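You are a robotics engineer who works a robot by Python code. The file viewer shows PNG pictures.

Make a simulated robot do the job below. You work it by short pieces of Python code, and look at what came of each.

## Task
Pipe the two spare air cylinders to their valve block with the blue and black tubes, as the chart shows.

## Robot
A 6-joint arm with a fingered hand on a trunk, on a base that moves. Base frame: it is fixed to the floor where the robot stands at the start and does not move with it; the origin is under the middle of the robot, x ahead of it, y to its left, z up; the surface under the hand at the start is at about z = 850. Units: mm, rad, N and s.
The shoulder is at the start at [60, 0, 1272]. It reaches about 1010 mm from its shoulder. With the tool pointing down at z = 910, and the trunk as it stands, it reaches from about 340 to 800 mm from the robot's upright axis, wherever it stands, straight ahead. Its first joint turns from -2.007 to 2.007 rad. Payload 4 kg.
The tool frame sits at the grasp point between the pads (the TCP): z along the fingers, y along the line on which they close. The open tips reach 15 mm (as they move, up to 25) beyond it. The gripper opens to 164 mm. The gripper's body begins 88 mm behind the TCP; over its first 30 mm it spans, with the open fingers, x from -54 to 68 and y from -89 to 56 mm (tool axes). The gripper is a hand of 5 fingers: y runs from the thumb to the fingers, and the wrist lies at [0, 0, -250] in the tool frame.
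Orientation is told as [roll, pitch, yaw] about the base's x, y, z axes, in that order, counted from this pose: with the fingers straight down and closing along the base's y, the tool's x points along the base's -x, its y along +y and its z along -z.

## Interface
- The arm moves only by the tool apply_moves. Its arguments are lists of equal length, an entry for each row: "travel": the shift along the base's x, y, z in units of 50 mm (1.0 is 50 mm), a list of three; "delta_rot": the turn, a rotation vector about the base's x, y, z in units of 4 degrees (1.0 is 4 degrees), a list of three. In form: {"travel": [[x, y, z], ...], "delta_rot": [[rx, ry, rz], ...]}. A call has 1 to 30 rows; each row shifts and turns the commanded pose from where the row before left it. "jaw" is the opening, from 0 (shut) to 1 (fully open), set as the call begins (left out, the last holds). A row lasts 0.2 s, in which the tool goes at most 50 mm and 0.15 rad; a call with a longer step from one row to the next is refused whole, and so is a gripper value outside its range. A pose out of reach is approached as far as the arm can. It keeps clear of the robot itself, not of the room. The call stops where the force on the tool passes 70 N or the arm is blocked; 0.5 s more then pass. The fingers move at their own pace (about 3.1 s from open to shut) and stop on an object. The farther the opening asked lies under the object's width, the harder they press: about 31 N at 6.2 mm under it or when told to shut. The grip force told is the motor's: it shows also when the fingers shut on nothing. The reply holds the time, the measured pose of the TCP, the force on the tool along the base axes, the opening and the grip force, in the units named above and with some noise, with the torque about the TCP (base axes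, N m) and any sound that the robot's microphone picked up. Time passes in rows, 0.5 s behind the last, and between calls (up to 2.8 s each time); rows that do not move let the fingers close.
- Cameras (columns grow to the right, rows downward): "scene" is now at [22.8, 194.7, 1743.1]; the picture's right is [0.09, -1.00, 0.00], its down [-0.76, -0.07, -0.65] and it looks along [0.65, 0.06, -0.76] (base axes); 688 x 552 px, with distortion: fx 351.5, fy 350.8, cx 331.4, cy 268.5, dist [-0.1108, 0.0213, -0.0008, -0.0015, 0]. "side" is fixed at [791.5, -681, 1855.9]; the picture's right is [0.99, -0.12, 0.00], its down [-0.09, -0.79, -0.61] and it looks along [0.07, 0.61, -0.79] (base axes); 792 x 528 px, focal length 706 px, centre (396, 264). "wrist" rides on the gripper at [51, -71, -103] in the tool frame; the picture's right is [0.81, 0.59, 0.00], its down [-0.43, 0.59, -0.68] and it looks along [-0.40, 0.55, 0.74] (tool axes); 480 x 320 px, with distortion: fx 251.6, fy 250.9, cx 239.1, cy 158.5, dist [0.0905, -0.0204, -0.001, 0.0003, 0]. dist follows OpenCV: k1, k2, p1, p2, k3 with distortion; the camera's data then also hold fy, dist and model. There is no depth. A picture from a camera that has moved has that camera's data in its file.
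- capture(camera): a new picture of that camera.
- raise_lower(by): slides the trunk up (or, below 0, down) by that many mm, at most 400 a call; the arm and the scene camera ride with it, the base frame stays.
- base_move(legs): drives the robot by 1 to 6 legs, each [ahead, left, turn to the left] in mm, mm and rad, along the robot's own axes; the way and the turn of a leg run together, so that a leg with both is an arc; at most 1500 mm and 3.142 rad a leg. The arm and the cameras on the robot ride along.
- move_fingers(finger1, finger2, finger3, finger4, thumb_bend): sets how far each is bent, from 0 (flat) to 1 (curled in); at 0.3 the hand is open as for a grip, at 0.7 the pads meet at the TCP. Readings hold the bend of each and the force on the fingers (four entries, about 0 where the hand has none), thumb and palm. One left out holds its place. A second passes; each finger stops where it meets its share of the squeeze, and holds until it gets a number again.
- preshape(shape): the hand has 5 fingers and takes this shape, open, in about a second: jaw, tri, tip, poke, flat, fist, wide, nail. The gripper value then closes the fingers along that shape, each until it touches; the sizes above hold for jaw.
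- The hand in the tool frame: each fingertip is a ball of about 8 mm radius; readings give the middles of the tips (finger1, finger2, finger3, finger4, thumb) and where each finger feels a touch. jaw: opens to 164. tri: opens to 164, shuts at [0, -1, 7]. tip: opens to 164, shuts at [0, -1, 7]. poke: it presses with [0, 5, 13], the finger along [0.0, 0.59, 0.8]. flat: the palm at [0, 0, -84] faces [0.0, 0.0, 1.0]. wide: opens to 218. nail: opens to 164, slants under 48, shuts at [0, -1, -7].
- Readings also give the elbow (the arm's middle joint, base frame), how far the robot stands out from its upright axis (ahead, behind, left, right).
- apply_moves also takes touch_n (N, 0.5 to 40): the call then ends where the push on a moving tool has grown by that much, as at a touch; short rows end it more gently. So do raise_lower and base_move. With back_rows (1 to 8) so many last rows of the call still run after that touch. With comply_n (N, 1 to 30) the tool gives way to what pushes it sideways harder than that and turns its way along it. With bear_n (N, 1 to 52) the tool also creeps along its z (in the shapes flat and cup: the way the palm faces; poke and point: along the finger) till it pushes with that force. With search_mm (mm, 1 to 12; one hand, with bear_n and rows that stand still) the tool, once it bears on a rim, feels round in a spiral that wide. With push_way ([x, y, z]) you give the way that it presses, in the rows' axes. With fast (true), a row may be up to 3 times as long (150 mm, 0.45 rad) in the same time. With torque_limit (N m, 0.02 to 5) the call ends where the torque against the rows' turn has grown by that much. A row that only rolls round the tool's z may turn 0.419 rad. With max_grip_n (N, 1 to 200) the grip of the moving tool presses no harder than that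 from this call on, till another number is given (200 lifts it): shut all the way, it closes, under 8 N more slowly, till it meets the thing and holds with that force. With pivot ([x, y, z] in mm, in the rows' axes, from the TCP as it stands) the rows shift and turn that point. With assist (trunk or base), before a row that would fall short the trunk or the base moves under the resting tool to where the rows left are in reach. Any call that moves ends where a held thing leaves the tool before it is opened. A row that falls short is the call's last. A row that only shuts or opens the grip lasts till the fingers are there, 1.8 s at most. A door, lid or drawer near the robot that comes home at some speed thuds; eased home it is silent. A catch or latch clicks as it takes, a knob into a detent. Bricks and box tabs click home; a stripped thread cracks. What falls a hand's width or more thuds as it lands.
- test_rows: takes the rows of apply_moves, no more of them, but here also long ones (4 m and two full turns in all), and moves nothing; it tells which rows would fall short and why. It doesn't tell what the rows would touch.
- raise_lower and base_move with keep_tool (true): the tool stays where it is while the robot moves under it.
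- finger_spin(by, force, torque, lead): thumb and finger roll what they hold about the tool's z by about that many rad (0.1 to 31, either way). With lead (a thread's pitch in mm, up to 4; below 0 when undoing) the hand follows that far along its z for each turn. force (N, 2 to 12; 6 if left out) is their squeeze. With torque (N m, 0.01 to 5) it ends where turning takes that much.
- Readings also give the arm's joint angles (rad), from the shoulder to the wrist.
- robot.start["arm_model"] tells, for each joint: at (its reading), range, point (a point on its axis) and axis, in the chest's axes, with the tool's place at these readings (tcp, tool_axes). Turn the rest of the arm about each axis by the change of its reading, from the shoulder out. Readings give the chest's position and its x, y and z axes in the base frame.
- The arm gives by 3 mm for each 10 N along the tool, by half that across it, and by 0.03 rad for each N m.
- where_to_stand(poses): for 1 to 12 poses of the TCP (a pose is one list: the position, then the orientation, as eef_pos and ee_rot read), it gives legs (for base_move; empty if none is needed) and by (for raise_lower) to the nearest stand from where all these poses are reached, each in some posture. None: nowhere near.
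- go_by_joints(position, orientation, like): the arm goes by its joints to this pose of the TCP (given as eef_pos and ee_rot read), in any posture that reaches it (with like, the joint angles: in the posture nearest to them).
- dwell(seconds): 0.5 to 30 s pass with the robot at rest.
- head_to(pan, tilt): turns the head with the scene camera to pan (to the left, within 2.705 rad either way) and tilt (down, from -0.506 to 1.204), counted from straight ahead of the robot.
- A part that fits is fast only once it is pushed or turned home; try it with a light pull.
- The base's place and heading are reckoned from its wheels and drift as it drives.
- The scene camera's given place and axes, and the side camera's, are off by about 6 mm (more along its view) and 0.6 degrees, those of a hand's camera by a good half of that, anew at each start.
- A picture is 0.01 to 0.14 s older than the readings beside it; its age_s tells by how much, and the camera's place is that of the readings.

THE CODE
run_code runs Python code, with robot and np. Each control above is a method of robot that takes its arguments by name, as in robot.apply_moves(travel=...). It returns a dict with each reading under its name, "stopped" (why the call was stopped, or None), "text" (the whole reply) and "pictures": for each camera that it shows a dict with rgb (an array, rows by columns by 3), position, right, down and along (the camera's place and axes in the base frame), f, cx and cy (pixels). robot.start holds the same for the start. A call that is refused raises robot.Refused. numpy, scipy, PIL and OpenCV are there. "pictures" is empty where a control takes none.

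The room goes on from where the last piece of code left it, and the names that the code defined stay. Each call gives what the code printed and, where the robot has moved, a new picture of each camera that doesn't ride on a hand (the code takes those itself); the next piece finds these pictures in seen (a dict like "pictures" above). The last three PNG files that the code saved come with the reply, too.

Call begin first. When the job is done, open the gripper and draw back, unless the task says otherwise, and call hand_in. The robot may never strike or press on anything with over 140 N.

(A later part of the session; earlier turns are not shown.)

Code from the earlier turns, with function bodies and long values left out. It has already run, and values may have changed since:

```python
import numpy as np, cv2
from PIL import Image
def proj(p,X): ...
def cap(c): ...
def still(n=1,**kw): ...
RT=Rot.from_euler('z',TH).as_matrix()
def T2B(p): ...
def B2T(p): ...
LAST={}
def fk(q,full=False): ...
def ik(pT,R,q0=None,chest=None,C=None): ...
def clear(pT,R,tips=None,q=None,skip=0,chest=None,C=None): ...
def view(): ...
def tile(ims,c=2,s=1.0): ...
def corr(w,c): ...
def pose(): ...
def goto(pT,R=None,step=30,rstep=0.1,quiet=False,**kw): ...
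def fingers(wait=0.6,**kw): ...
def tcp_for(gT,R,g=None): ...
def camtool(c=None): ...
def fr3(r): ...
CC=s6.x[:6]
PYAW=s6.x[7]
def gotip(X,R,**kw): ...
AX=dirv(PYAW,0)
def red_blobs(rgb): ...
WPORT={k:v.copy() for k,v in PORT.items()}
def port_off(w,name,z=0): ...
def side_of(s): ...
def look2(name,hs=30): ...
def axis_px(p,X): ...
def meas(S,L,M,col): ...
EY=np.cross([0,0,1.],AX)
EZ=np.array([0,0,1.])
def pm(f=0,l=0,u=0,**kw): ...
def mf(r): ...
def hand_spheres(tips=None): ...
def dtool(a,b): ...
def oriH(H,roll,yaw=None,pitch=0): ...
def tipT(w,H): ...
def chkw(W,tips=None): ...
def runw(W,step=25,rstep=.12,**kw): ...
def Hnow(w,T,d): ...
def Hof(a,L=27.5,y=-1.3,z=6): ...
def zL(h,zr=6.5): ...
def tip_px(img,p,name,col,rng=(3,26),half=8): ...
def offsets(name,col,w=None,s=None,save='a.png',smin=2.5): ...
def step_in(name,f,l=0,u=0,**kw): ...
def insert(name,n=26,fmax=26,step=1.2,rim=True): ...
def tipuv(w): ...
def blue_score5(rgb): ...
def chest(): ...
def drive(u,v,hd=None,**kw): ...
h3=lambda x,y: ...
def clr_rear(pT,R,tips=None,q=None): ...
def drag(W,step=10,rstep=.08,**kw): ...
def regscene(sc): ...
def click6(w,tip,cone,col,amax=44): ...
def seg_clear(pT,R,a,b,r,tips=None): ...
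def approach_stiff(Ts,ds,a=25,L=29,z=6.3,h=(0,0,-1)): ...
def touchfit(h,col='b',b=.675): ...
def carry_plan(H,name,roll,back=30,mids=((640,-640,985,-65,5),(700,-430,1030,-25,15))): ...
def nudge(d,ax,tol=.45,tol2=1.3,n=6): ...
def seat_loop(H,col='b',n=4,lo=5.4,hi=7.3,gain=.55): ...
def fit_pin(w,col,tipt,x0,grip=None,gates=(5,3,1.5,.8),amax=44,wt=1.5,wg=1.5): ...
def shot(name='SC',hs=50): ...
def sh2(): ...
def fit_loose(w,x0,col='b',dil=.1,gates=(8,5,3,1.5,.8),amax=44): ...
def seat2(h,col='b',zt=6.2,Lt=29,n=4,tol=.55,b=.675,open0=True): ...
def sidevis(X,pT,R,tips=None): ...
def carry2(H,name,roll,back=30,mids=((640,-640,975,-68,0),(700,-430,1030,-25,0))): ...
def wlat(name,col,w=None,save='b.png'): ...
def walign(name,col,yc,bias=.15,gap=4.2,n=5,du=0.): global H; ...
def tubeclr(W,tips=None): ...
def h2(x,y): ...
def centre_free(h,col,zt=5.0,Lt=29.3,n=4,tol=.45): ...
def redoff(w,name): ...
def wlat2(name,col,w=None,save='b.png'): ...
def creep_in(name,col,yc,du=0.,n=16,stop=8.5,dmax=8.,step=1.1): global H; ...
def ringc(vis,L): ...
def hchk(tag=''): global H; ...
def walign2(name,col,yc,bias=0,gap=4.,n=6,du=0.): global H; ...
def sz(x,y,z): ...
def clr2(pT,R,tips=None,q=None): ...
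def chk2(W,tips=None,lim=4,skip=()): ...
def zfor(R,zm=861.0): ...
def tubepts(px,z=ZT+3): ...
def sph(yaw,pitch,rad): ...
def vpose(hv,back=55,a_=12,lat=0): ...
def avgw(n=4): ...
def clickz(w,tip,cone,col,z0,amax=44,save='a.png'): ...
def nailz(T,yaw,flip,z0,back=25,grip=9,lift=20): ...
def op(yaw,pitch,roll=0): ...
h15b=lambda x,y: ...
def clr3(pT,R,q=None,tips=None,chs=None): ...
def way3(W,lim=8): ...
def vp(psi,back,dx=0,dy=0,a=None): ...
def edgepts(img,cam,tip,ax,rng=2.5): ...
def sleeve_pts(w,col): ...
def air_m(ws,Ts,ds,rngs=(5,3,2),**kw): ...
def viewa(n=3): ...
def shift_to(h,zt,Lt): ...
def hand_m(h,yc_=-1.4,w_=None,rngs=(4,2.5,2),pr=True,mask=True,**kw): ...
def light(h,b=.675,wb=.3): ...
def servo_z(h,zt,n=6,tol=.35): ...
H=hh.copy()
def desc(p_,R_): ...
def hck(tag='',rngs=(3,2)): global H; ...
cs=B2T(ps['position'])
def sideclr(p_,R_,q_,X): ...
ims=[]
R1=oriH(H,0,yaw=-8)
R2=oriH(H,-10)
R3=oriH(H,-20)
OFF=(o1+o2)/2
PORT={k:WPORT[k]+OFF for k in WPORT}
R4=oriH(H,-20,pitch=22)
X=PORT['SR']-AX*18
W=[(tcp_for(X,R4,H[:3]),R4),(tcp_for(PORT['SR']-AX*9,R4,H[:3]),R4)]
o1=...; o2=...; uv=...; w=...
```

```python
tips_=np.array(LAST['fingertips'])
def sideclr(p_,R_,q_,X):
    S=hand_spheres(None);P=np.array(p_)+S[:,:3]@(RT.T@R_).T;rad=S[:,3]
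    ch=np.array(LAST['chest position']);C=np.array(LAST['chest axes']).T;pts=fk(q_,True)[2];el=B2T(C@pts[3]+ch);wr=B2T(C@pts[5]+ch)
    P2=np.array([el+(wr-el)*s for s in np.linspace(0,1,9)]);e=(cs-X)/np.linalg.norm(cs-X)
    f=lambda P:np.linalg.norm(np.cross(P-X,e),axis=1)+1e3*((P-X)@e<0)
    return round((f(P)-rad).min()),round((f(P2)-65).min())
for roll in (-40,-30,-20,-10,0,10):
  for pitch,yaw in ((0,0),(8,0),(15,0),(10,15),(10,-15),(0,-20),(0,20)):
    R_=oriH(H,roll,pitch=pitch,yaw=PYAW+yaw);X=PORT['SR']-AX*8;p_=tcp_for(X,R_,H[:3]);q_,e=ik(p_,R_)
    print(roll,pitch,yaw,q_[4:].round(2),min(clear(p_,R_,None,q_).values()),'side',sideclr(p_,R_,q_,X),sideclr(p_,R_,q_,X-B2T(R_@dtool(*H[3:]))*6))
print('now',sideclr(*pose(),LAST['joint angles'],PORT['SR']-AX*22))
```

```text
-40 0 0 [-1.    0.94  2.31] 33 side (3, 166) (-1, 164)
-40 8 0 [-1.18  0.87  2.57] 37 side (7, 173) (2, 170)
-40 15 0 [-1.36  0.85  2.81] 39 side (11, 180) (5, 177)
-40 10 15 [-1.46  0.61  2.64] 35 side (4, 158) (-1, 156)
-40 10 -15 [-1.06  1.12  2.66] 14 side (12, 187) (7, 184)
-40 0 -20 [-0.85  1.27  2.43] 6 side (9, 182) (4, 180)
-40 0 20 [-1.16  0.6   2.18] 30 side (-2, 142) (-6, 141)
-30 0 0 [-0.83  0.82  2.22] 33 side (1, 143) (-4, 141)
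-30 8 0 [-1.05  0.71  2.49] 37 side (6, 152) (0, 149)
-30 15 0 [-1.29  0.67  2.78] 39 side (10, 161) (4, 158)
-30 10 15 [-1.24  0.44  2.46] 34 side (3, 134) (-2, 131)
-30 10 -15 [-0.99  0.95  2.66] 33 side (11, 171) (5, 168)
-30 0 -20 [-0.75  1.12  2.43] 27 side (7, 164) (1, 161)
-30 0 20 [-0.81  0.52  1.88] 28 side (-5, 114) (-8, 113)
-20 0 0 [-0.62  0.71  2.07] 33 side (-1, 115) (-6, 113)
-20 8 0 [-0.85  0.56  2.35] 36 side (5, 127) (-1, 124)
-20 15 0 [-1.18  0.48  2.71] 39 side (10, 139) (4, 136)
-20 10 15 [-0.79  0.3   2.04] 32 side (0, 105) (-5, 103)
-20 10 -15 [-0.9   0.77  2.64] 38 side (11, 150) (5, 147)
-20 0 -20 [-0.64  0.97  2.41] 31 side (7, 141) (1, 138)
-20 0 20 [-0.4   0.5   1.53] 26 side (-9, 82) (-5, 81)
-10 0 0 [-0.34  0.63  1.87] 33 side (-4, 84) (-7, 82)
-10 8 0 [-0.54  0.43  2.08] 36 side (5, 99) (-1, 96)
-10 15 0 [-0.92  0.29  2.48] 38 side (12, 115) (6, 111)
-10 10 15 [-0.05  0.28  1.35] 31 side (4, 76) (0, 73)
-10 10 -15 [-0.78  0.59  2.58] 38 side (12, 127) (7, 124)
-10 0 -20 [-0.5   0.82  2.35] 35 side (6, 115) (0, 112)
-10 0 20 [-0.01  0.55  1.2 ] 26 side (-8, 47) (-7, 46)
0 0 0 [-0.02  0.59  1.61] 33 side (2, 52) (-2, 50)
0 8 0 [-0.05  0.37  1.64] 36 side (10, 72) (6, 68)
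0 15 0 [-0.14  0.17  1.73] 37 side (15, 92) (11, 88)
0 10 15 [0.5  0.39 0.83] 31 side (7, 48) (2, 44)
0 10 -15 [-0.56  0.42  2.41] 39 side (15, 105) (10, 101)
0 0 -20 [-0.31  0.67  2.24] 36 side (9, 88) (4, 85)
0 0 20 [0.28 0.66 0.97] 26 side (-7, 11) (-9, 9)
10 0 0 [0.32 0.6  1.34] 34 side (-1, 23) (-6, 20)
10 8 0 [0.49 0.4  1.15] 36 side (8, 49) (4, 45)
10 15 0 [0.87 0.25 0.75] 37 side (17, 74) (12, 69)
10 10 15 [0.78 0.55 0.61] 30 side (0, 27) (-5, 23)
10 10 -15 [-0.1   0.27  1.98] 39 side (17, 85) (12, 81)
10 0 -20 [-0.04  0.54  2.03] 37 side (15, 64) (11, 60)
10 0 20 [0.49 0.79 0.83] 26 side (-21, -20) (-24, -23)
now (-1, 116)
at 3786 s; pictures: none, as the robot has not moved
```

```python
R4=oriH(H,0,pitch=10,yaw=PYAW-15);R3b=oriH(H,0)
W=[(tcp_for(PORT['SR']-AX*20,R3b,H[:3]),R3b),(tcp_for(PORT['SR']-AX*16,R4,H[:3]),R4),(tcp_for(PORT['SR']-AX*8,R4,H[:3]),R4)]
if chkw(W):
    r=runw(W[:1],step=4,rstep=.04);w=view();print('roll0');redoff(w,'SR');print(port_off(w,'SR'));wA=w
    r=runw(W[1:],step=4,rstep=.04);im=hck()
    w,s=look2('SR');print(tipT(w,H)-PORT['SR']);o1=redoff(w,'SR');o2,uv=port_off(w,'SR');print(o2.round(1));out=offsets('SR','k',w,s,save='b.png')
```

```text
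way {'table': 133, 'panel': 39, 'fit': 78, 'chart': 282, 'wall': 330} ikerr 0.0 margin 0.58 min|q5| 0.41 qend [-0.16  0.38  0.    1.82 -0.56  0.42  2.41]
at [ 832.7 -436.6 1024.8] F [-0.5 -0.4  0.1] err [-0.3 -1.5  0.5] rot 0.55deg q [-0.07  0.38  0.    1.74 -0.02  0.58  1.61] 
roll0
SR redoff [-19.8   8.7   0. ] px 0.9 [314.6  75.4 275. ]
(array([-21.16,   8.63,   0.  ]), array([309.63,  79.84]))
at [ 846.1 -426.2 1021. ] F [-0.   0.9 -0.8] err [ 1.2 -0.2  2.4] rot 0.26deg q [-0.16  0.38  0.    1.83 -0.58  0.41  2.42] 
 a 25.6 b 0.8 z 5.9 L 29.8 [8.8, 6.8, 0.0, 10.8] [ 0.3 -0.1  0.3]
[-7.   -0.43  2.43]
SR redoff [-17.6   6.4   0. ] px 4.0 [293.1  90.1 225. ]
[-14.7   9.6   0. ]
  gap 2.8 lat -3.92 ang -21.4 n 27 J(left,up) [-0.8  0.6]
  gap 7.8 lat -0.17 ang 7.9 n 37 J(left,up) [-0.91 -0.41]
  tip offset (left,up): [ 1.9 -3.9]
at 3792 s; pictures: scene, side, a.png, b.png
```

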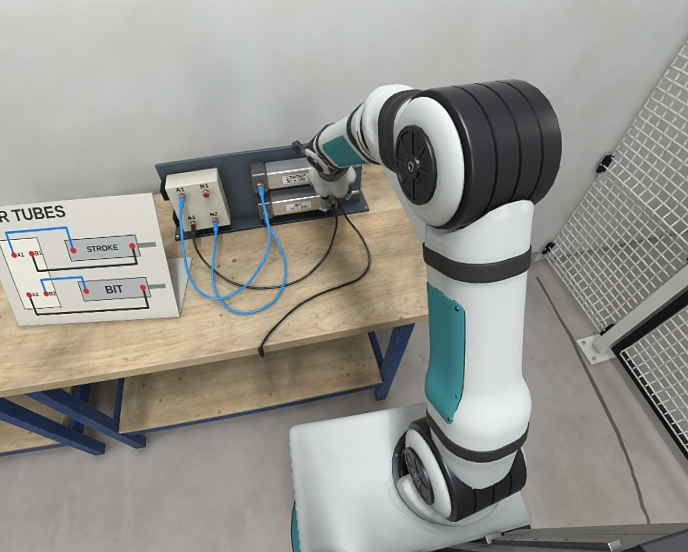

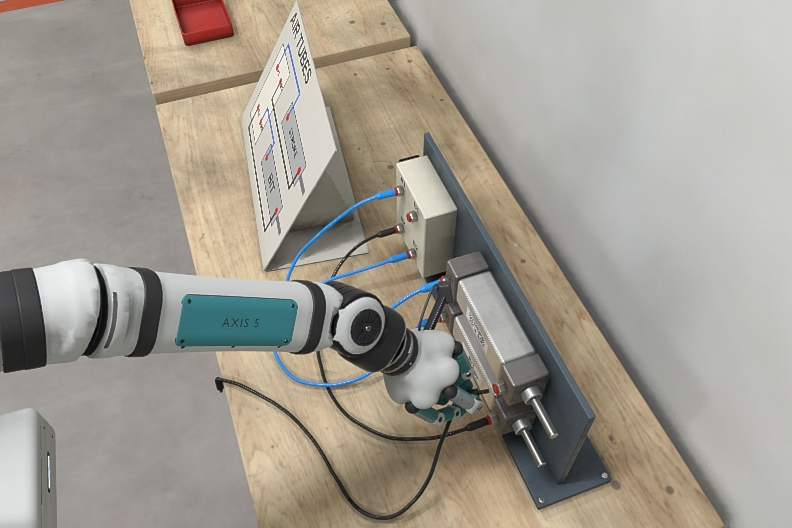

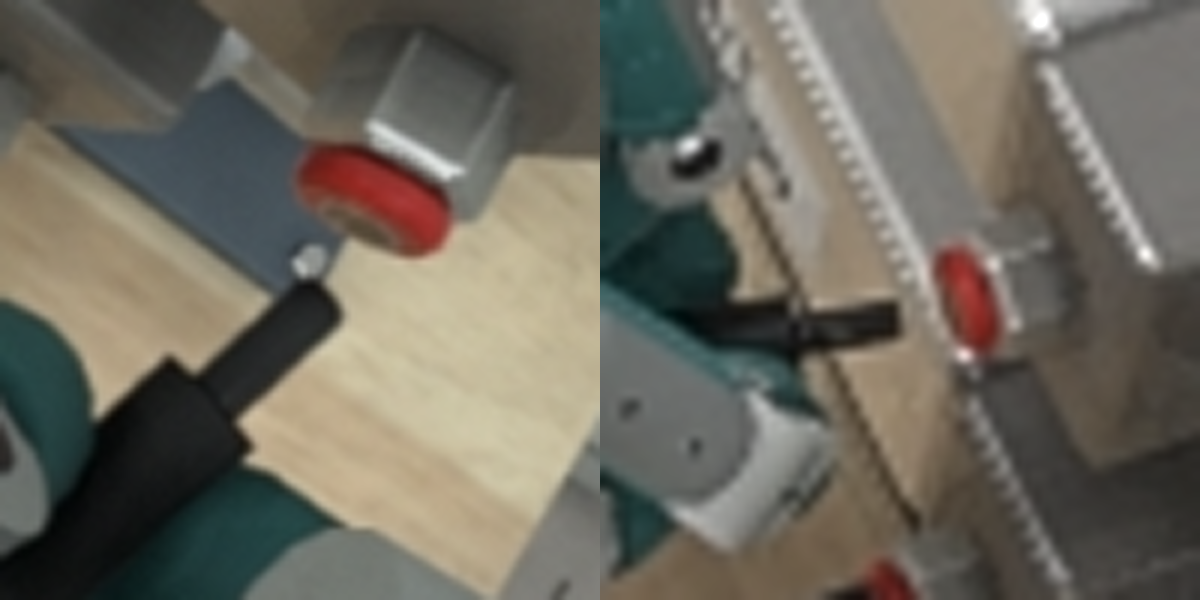

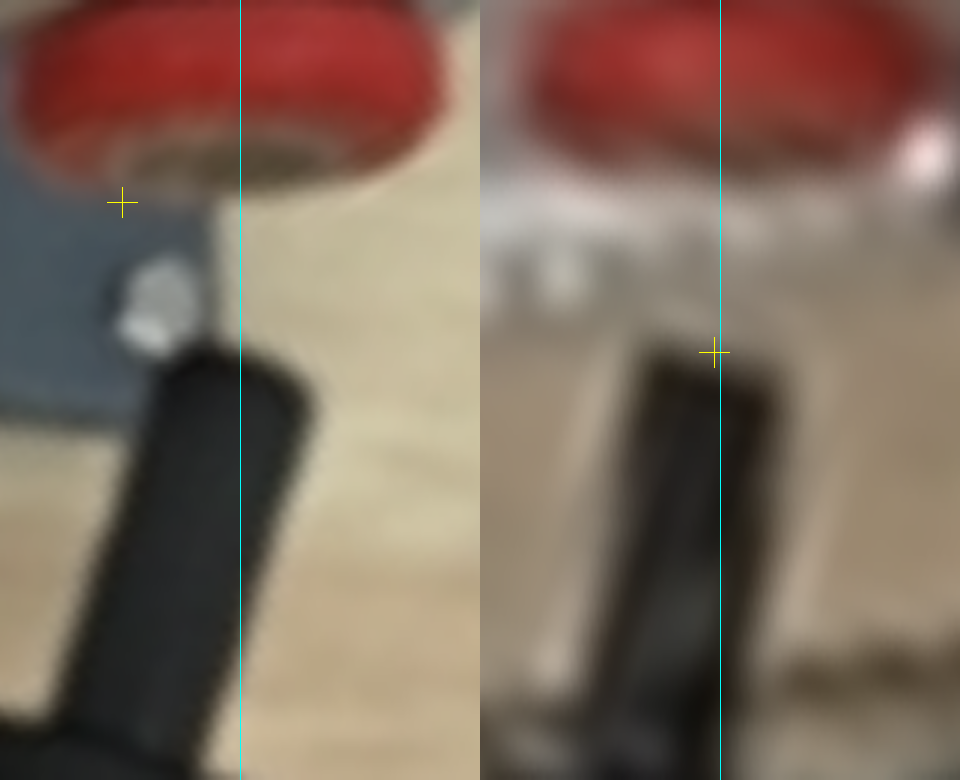

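```python
OFF=np.array([-19.0,8.6,1.8]);PORT={k:WPORT[k]+OFF for k in WPORT};SK=[PORT['SR']];print(tipT(w,H)-PORT['SR'])
R5=oriH(H,0,pitch=2,yaw=PYAW-2)
W=[(tcp_for(PORT['SR']-AX*6,R5,H[:3]),R5)]
if chkw(W):
    r=runw(W,step=2,rstep=.03);still(3);im=hck()
    w,s=look2('SR');print(tipT(w,H)-PORT['SR']);out=offsets('SR','k',w,s,save='b.png')
```

```text
[-7.59 -0.9   0.63]
way {'table': 136, 'panel': 33, 'fit': 79, 'chart': 307, 'wall': 321} ikerr 0.0 margin 0.70 min|q5| 0.43 qend [-0.08  0.41  0.    1.72 -0.07  0.54  1.69]
at [ 847.3 -431.5 1024. ] F [-0.4  0.3 -0.3] err [ 0.   1.4 -1. ] rot 0.45deg q [-0.08  0.4   0.    1.73 -0.08  0.53  1.71] 
 a 25.6 b 0.4 z 5.8 L 29.8 [8.8, 6.7, 0.1, 10.8] [-0.4 -0.1 -0.4]
[-6.09  1.04 -0.95]
  gap 2.8 lat -2.64 ang -11.9 n 35 J(left,up) [-0.84  0.55]
  gap 6.0 lat -0.35 ang 3.5 n 37 J(left,up) [-0.91 -0.41]
  tip offset (left,up): [ 1.5 -2.5]
at 3796 s; pictures: scene, side, a.png, b.png
```

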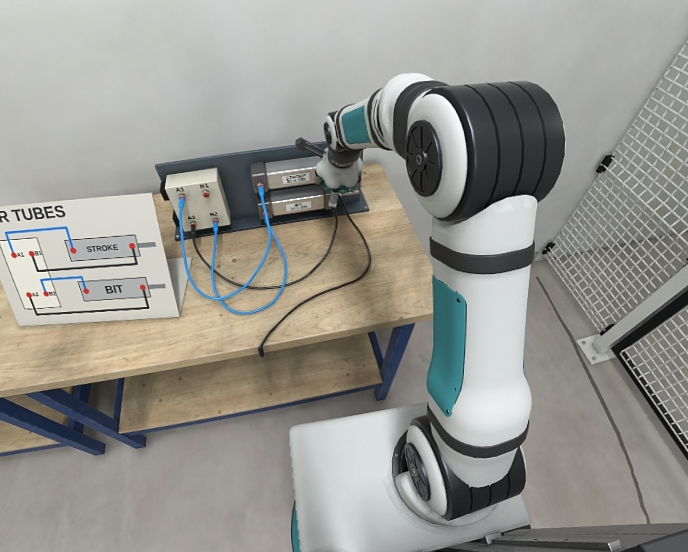

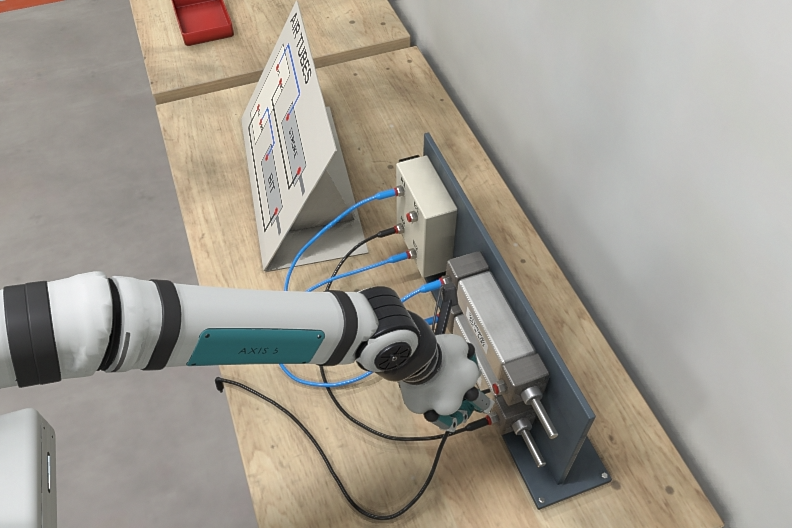

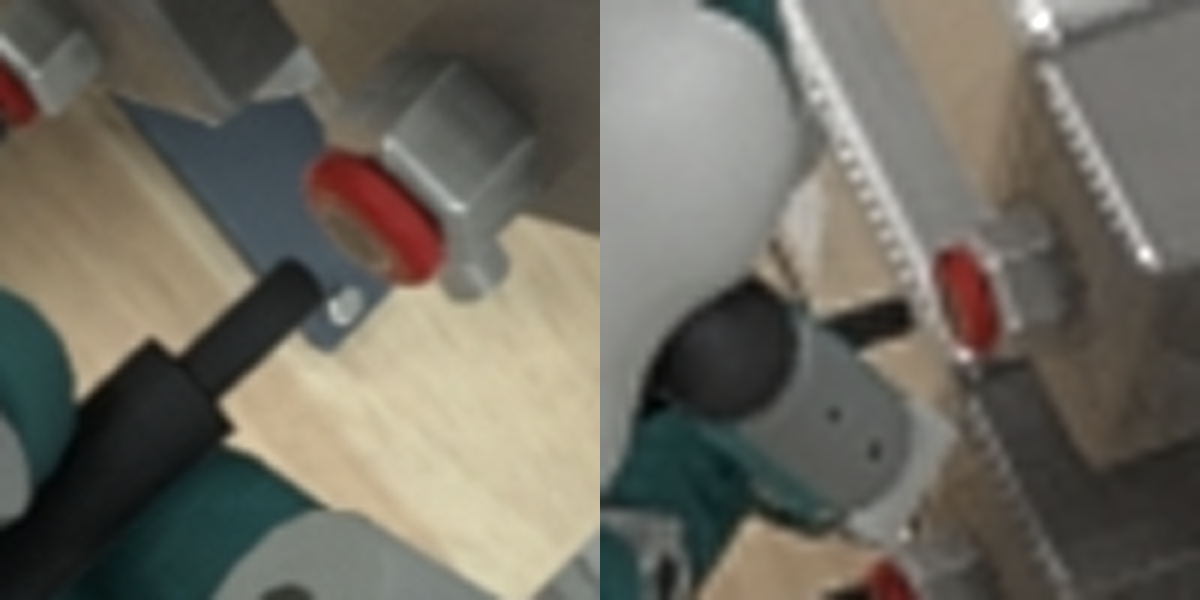

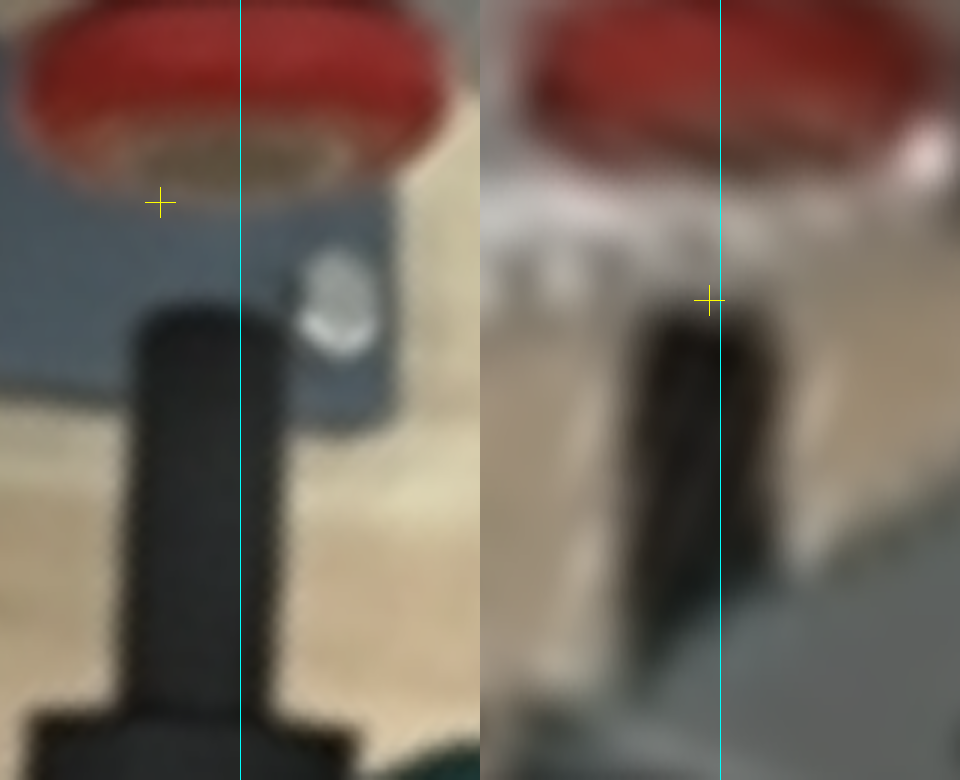

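```python
def both(name,sb=.33,side=True):
    w=view();p_=corr(w,CC)
    S,L,M,vis,J,Ja=tip_px(w['rgb'],p_,name,'k',half=12);c=ringc(vis,L)
    B=red_blobs(w['rgb']);uv=proj(p_,T2B(PORT[name]+AX*2));cb=B[np.linalg.norm(B[:,:2]-uv,axis=1).argmin(),:2]
    e_,n_,sa,J2,Ja2=axis_px(p_,PORT[name]);tp_=proj(camtool(),H[:3]);lat=((tp_-cb)@n_)/np.linalg.norm(J2)-c;gw=-((tp_-cb)@e_)/sa-2
    e=tipT(w,H)-PORT[name];e=np.array([AX,EY,EZ])@e;m=None;v2=None
    if side:
        s=cap('side');im_=np.mean([s['rgb']]+[cap('side')['rgb'] for i in range(2)],0).round().astype(np.uint8)
        S2,L2,M2,vis2,Js,_=tip_px(im_,side_of(s),name,'k');M2=M2.copy();M2[S2<1.5]=np.median(M2[(S2>2)&(S2<6)][:,np.r_[0:15,-15:0]]);m=meas(S2,L2,M2,'k');v2=cv2.resize(vis2,(320,520),interpolation=cv2.INTER_CUBIC)
    lu=None
    if m: lu=np.linalg.solve(np.array([J,Js]),[lat,m[1]-sb])
    print('wrist lat %.2f gap %.1f'%(lat,gw),'side',None if m is None else np.round(m,2),'l,u',None if lu is None else lu.round(2),'model',e.round(2))
    v1=cv2.resize(vis[:,40:201],(320,520),interpolation=cv2.INTER_CUBIC)
    return lu,gw,e,lat,J,(v1 if v2 is None else np.hstack([v1,v2]))[:400]
ims=[];DU=[]
for i in range(5):
    lu,gw,e,lat,J,im=both('SR');ims.append(im)
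    if lu is None or abs(lu).max()>3: break
    DU.append(e[2]-lu[1])
    if np.hypot(*lu)<.45 and gw<3.6: break
    pm(np.clip(gw-3,0,2),-lu[0]*.75,-lu[1]*.6,hold=3,quiet=True,step=1)
print(np.round(DU,2));tile(ims[-2:],2).save('a.png');im=hck()
```

```text
wrist lat -0.69 gap 6.5 side [ 1.5  -0.31  2.25 24.  ] l,u [ 0.75 -0.12] model [-6.04  1.29 -0.95]
wrist lat 0.12 gap 4.2 side [ 1.5   0.99  0.97 33.  ] l,u [-0.49 -0.52] model [-3.02  0.55 -3.54]
wrist lat 0.26 gap 2.9 side [ 1.5   0.58  1.18 37.  ] l,u [-0.29  0.03] model [-3.35  0.57 -1.83]
[-0.83 -3.02 -1.86]
 a 25.7 b 0.5 z 5.8 L 29.9 [8.9, 6.7, 0.0, 10.8] [ 0.3  0.4 -0.3]
at 3800 s; pictures: scene, side, a.png
```

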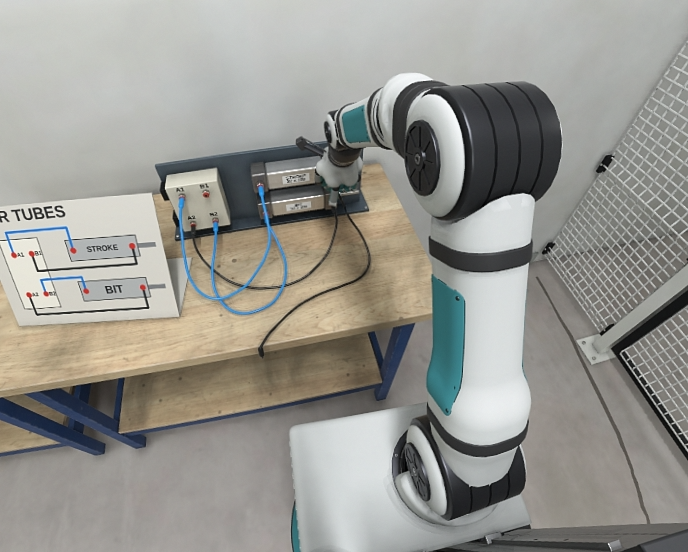

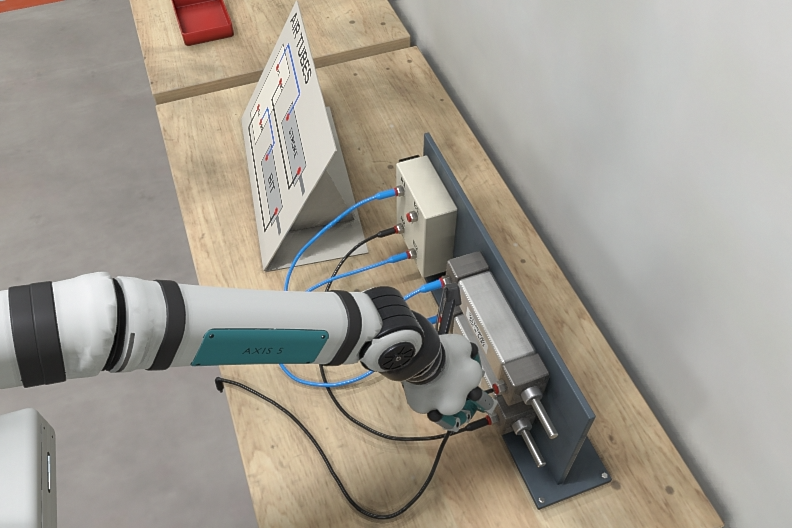

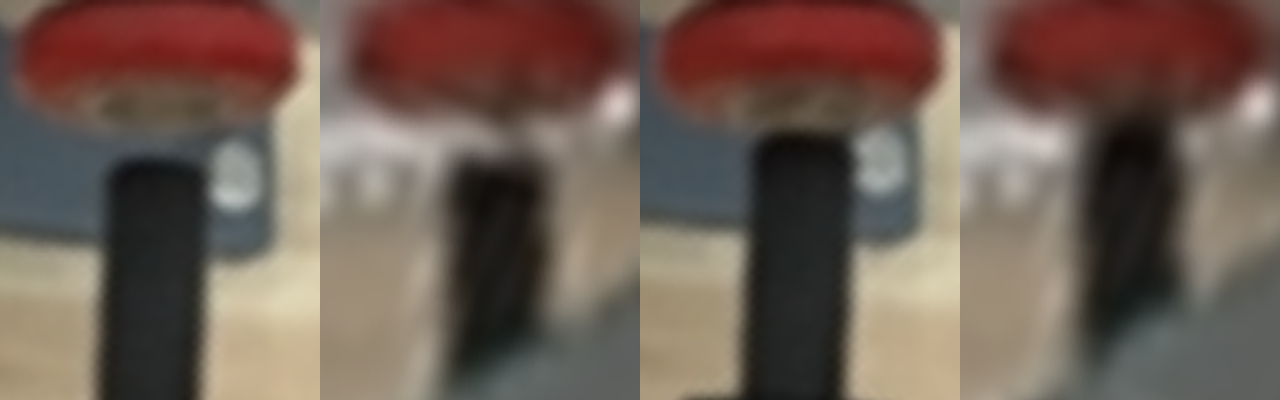

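```python
ims=[];l=-.29;u=0
for i in range(12):
    f=1.1 if np.hypot(l,u)<.8 else .2
    r,im,d=step_in('SR',f,-l*.6,-u*.5);ims.append(im);F=mf(r)
    if r['stopped'] or F[0]<-7.5 or (F[0]<-3 and d<1) or d>7.5 or min(r['finger forces'][1:3])<3: break
    l=u=0
    if d<.8:
        lu,gw,e,lat,J,im2=both('SR')
        if lu is not None and abs(lu).max()<2.5: l,u=lu
        else: l,u=lat*J
k=np.unique(np.linspace(0,len(ims)-1,10).round().astype(int));tile([ims[j] for j in k],5).save('a.png');fr3(LAST)
```

```text
f 1.1 depth -1.9 F [ 0.1 -0.   0.1] ff [0.0, 8.9, 6.6, 0.0, 10.7]  
wrist lat 0.27 gap 1.9 side [ 1.5   0.63  1.64 33.  ] l,u [-0.33 -0.01] model [-1.52  0.39 -2.49]
f 1.1 depth -0.7 F [ 0.2 -0.3  0.1] ff [0.0, 8.9, 6.8, 0.1, 10.8]  
wrist lat -0.54 gap 0.7 side [ 1.5   0.01  4.33 30.  ] l,u [ 0.47 -0.27] model [-0.21  1.72 -2.12]
f 1.1 depth 0.6 F [ 0.1  0.1 -0.1] ff [0.0, 8.9, 6.7, 0.0, 10.8]  
wrist lat 0.10 gap -0.5 side [ 1.5   0.65  3.04 24.  ] l,u [-0.26 -0.2 ] model [ 0.69  0.56 -1.83]
f 1.1 depth 1.2 F [-0.5  0.   0.1] ff [0.0, 9.0, 6.8, 0.0, 11.0]  
f 1.1 depth 2.3 F [-2.  -0.4 -0.2] ff [0.0, 8.7, 6.9, 0.0, 11.1]  
f 1.1 depth 2.8 F [-2.8  0.1 -0.9] ff [0.0, 8.9, 6.8, 0.0, 11.3]  
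f 1.1 depth 3.5 F [-4.   0.5 -0.5] ff [0.0, 8.9, 6.9, 0.0, 11.4]  
f 1.1 depth 4.3 F [-5.3  0.   0.1] ff [0.0, 9.0, 7.3, 0.1, 11.8]  
f 1.1 depth 4.2 F [-5.7  0.4  0.3] ff [0.0, 9.3, 7.4, 0.0, 11.8]  
f 1.1 depth 4.7 F [-7.4  1.  -0.2] ff [0.0, 9.0, 7.4, 0.0, 11.9]  
f 1.1 depth 5.2 F [-7.9  0.4 -0.3] ff [0.0, 9.2, 7.5, 0.0, 11.4]  
open 45.9 grip 14.4 tips [[6.5, 9.5, 4.8], [-6.9, 8.6, 3.8], [-0.3, -12.6, 7.3]] ff [0.0, 9.2, 7.5, 0.0, 11.4, 0.0] F [-7.7  0.4 -0.3] ['touch: [-, [4.0, 5.2, 6.2], [-3.7, 5.5, 4.8], -, [0.0, -7.6, 5.8]]']
at 3812 s; pictures: scene, side, a.png
```

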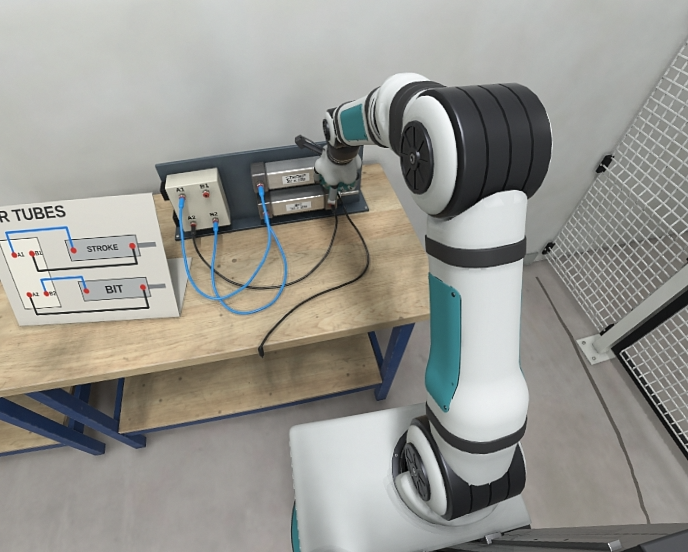

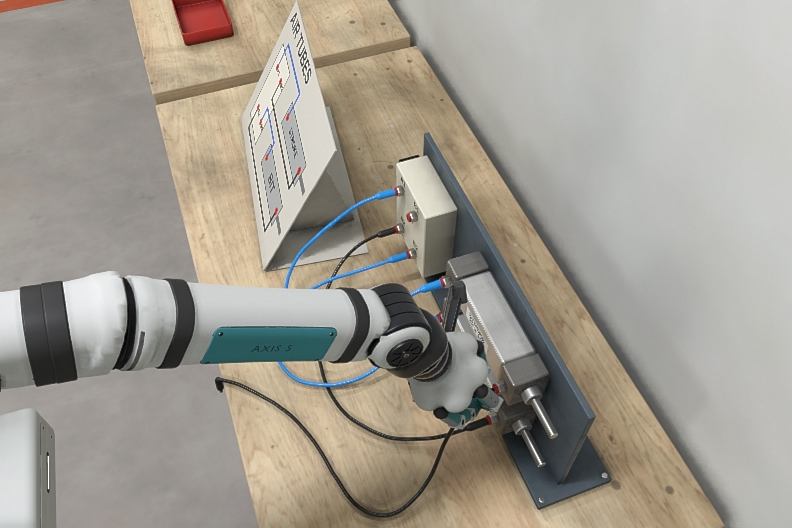

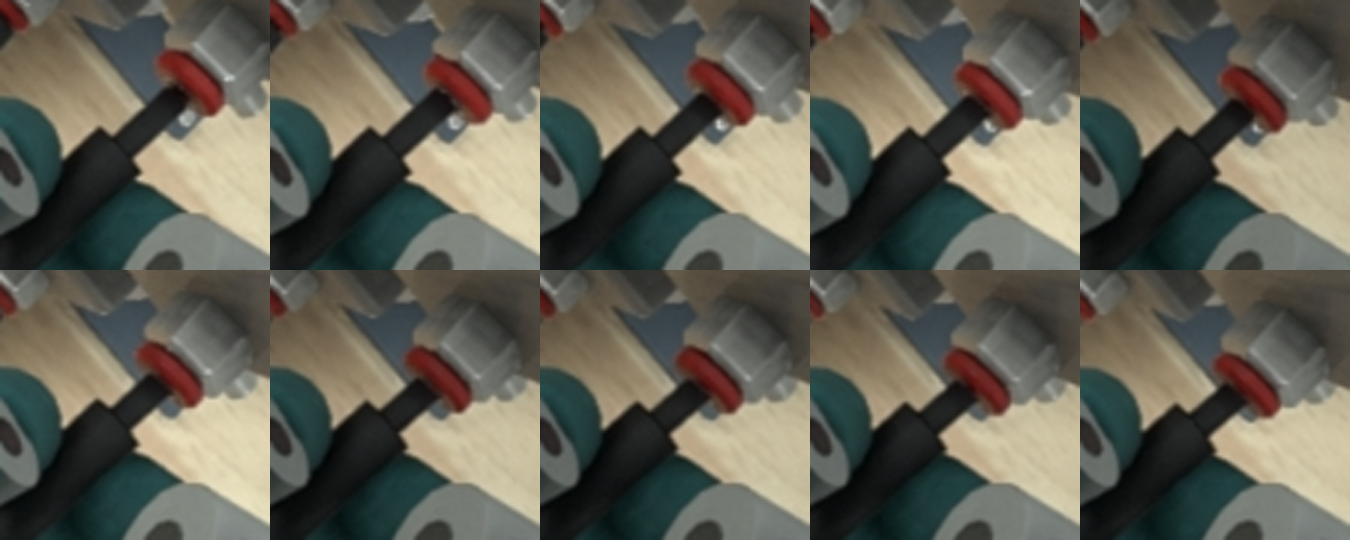

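```python
ok=insert('SR',n=16,rim=False,step=1.4,fmax=22);print(ok);fr3(LAST)
```

```text
f 1.4 depth 7.8 F [-6.6  0.4  0.2] ff [0.0, 9.2, 7.3, 0.1, 11.6]  
      Fy -0.2 Fperp -0.2 touch z-tip z [1.8, 0.4, -1.7]
f 1.4 depth 8.3 F [-8.3 -0.8  1. ] ff [0.1, 10.0, 7.7, 0.0, 11.5]  
      Fy 1.0 Fperp -1.0 touch z-tip z [1.6, -0.2, -0.7]
f 1.4 depth 9.2 F [-9.9  0.7 -0.2] ff [0.0, 9.5, 7.6, 0.0, 12.0]  
      Fy -0.4 Fperp 0.2 touch z-tip z [0.3, 0.5, -1.5]
f 1.4 depth 10.4 F [-10.9   0.6   0.1] ff [0.0, 9.7, 7.7, 0.0, 12.7]  
      Fy -0.3 Fperp -0.1 touch z-tip z [1.0, 0.8, -2.0]
f 1.4 depth 11.7 F [-11.5   0.5   0.6] ff [0.0, 10.5, 8.0, 0.0, 12.5]  
      Fy -0.2 Fperp -0.6 touch z-tip z [0.7, 0.0, -0.6]
f 1.4 depth 12.6 F [-11.6   0.2  -0.2] ff [0.1, 11.2, 8.3, 0.1, 11.7]  
      Fy 0.1 Fperp 0.2 touch z-tip z [0.7, -2.8, -1.5]
f 1.4 depth 14.2 F [-13.1  -0.7   0.5] ff [0.1, 12.0, 8.8, 0.1, 11.7]  
      Fy 1.0 Fperp -0.5 touch z-tip z [0.9, -1.7, -1.1]
f 1.4 depth 15.6 F [-13.7  -2.    0.9] ff [0.1, 13.1, 8.6, 0.0, 11.2]  
      Fy 2.3 Fperp -0.9 touch z-tip z [-0.2, -1.5, -1.1]
f 1.4 depth 17.4 F [-12.2  -0.6  -0.5] ff [0.0, 12.8, 0.1, 0.1, 10.7]  
      Fy 0.9 Fperp 0.5 touch z-tip z [0.2, None, -2.2]
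False
open 45.4 grip 12.2 tips [[2.2, 10.8, 3.2], [-10.0, 6.8, 5.2], [0.6, -12.5, 7.4]] ff [0.0, 12.8, 0.1, 0.1, 10.7, 0.1] F [-12.2  -1.3   0.5] ['touch: [-, [0.4, 5.0, 3.4], -, -, [0.4, -6.8, 5.2]]']
at 3820 s; pictures: scene, side, a.png
```

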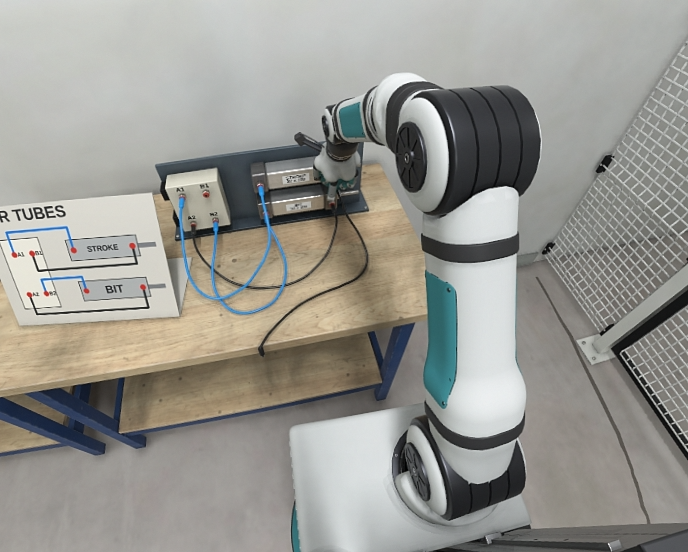

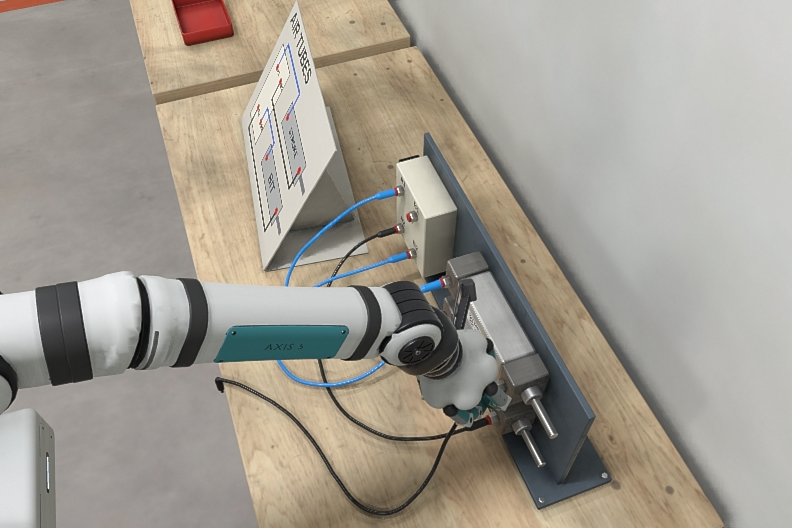

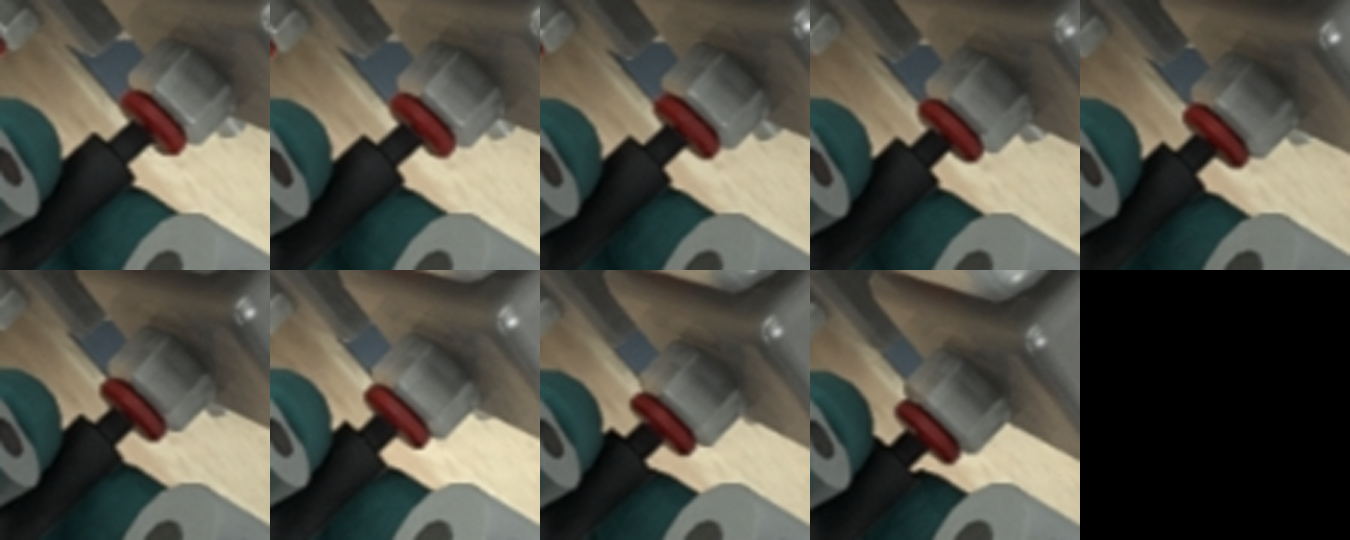

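```python
for i in range(5):
    r,im,d=step_in('SR',-1.3)
    if mf(r)[0]>-3: break
r=fingers(finger2=.65,finger3=.65,thumb_bend=.645,wait=1.2);fr3(r)
w=view();h0=Hnow(w,PORT['SR']+AX*9,AX);print(h0.round(1),zL(h0))
h0[:3]=H[:3]-dtool(*H[3:])*7;h0[3:]=H[3:]
h,im=hand_m(h0,-1.3,rngs=(5,3,2),wb=.3);print(zL(h));Image.fromarray(im).save('a.png')
```

```text
f -1.3 depth 18.2 F [-8.5  0.4 -0.8] ff [0.0, 12.1, 0.0, 0.1, 10.2]  
f -1.3 depth 18.1 F [-6.8  0.3 -1.4] ff [0.0, 11.8, 0.0, 0.1, 10.6]  
f -1.3 depth 21.9 F [-5.2  0.  -2.3] ff [0.0, 11.7, 0.0, 0.0, 10.4]  
f -1.3 depth 17.0 F [ 0.  -0.7 -2.6] ff [0.0, 11.6, 0.1, 0.1, 9.7]  
open 48.1 grip 0.1 tips [[10.8, 14.8, 6.8], [-10.7, 14.0, 5.5], [-0.1, -20.4, 6.7]] ff [0.1, 0.0, 0.0, 0.0, 0.0, 0.0] F [-0.2  0.1  0.1] []
[20.6 -0.4 13.8 27.6 -1.7] (np.float64(3.0650409685937934), np.float64(21.663237373030643))
in hand: tip [17.8 -0.2 17.3] a 37.4 b 2.8 axis at x=0 [ 0.  -1.3  3.7] len 22.5 n 146 dil -0.10
(np.float64(3.6933982068392), np.float64(20.77861563786045))
at 3827 s; pictures: scene, side, a.png
```

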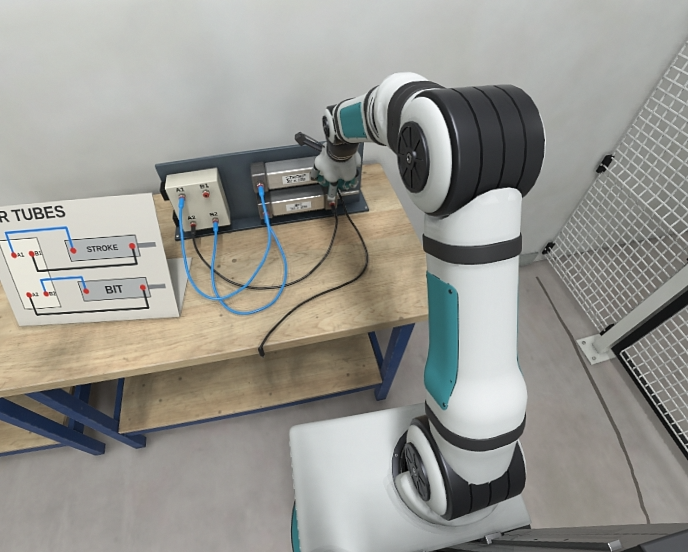

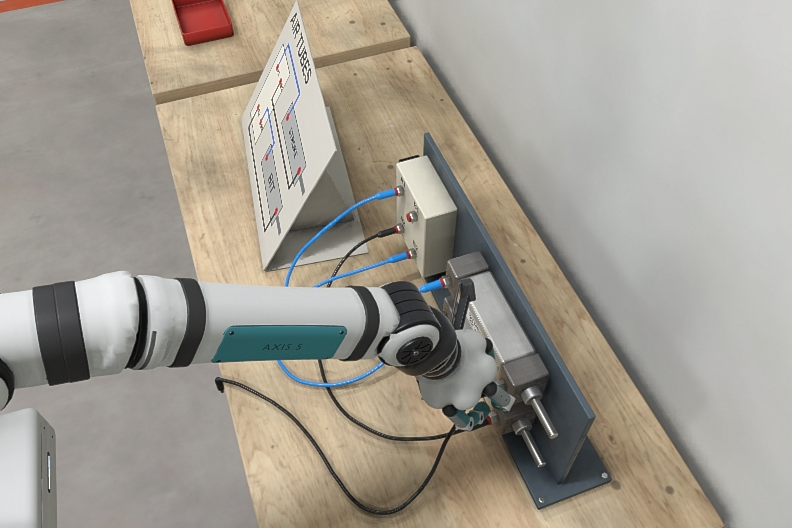

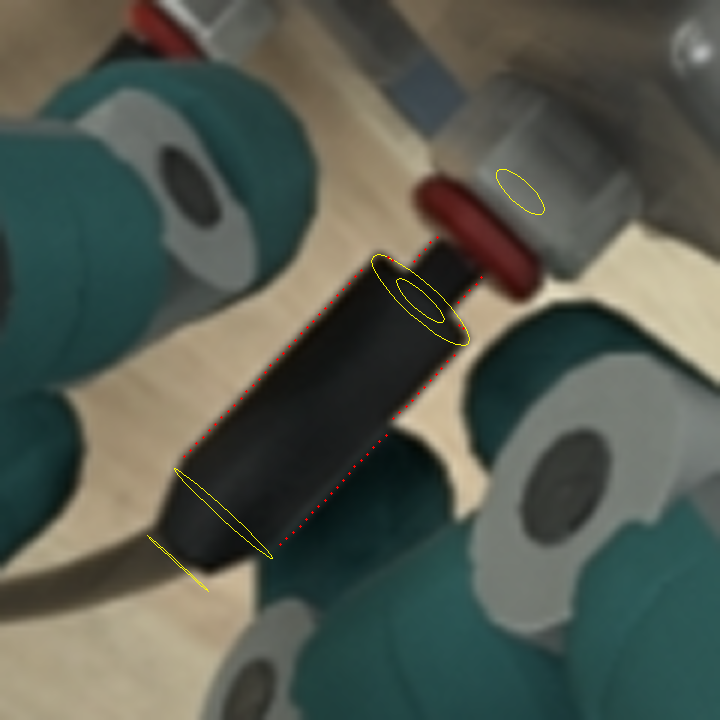

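```python
OFF=np.array([-19.0,9.2,0.0]);PORT={k:WPORT[k]+OFF for k in WPORT};SK=[PORT['SR']]
Tw=tipT(view(),h);dw=B2T(pose()[1]@dtool(*h[3:]));print('tip rel port',(np.array([AX,EY,EZ])@(Tw-PORT['SR'])).round(1),(np.array([AX,EY,EZ])@dw).round(2))
Hd=Hof(22,31,-1.2,6.2);Rd=oriH(Hd,0)
Gp=Tw-dw*31;print('grip pt rel port',(np.array([AX,EY,EZ])@(Gp-PORT['SR'])).round(1))
pd=tcp_for(Gp,Rd,np.array([0,-1.2,6.2]))
if chkw([(pd,Rd)]):
    r=goto(pd,Rd,step=2,rstep=.03,touch_n=4);still(3);w=view();h1=Hnow(w,Tw,dw);print(h1.round(1))
    h,im=hand_m(h1,-1.3,rngs=(5,3,2),wb=.3);print(zL(h))
    h,yc=light(h);print(mf(LAST))
```

```text
tip rel port [ 8.1 -0.7 -2.6] [ 0.98 -0.08 -0.17]
grip pt rel port [-22.3   1.7   2.7]
way {'table': 142, 'panel': 11, 'fit': 75, 'chart': 318, 'wall': 298} ikerr 0.0 margin 0.71 min|q5| 0.59 qend [-0.08  0.48  0.    1.57 -0.03  0.7   1.64]
at [ 861.1 -430.3 1027.4] F [ 0.5 -0.  -0.6] err [-0.3  0.4 -0.1] rot 0.27deg q [-0.07  0.48  0.    1.58 -0.02  0.7   1.62] 
[26.5  1.7 22.2 31.8  4.6]
in hand: tip [27.1 -0.5 19.8] a 27.0 b 1.5 axis at x=0 [ 0.  -1.3  6. ] len 30.4 n 144 dil -0.20
(np.float64(5.976253416934), np.float64(30.203610695790083))
in hand: tip [27.8 -1.4 18.1] a 24.0 b -0.2 axis at x=0 [ 0.  -1.3  5.7] len 30.5 n 132 dil -0.13
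   at .664: z 5.7 L 30.2
tips [[7.4, 11.9, 6.3], [-8.9, 11.8, 7.2], [-0.2, -14.6, 6.8]] [0.0, 0.0, 0.0] yc -1.4 [None, None, None, None, None]
in hand: tip [28.  -1.7 18.2] a 22.0 b -0.6 axis at x=0 [ 0.  -1.4  6.9] len 30.2 n 100 dil -0.09
z 6.9 L 30.4
[-0.6 -1.1 -0.3]
at 3837 s; pictures: scene, side, a.png
```

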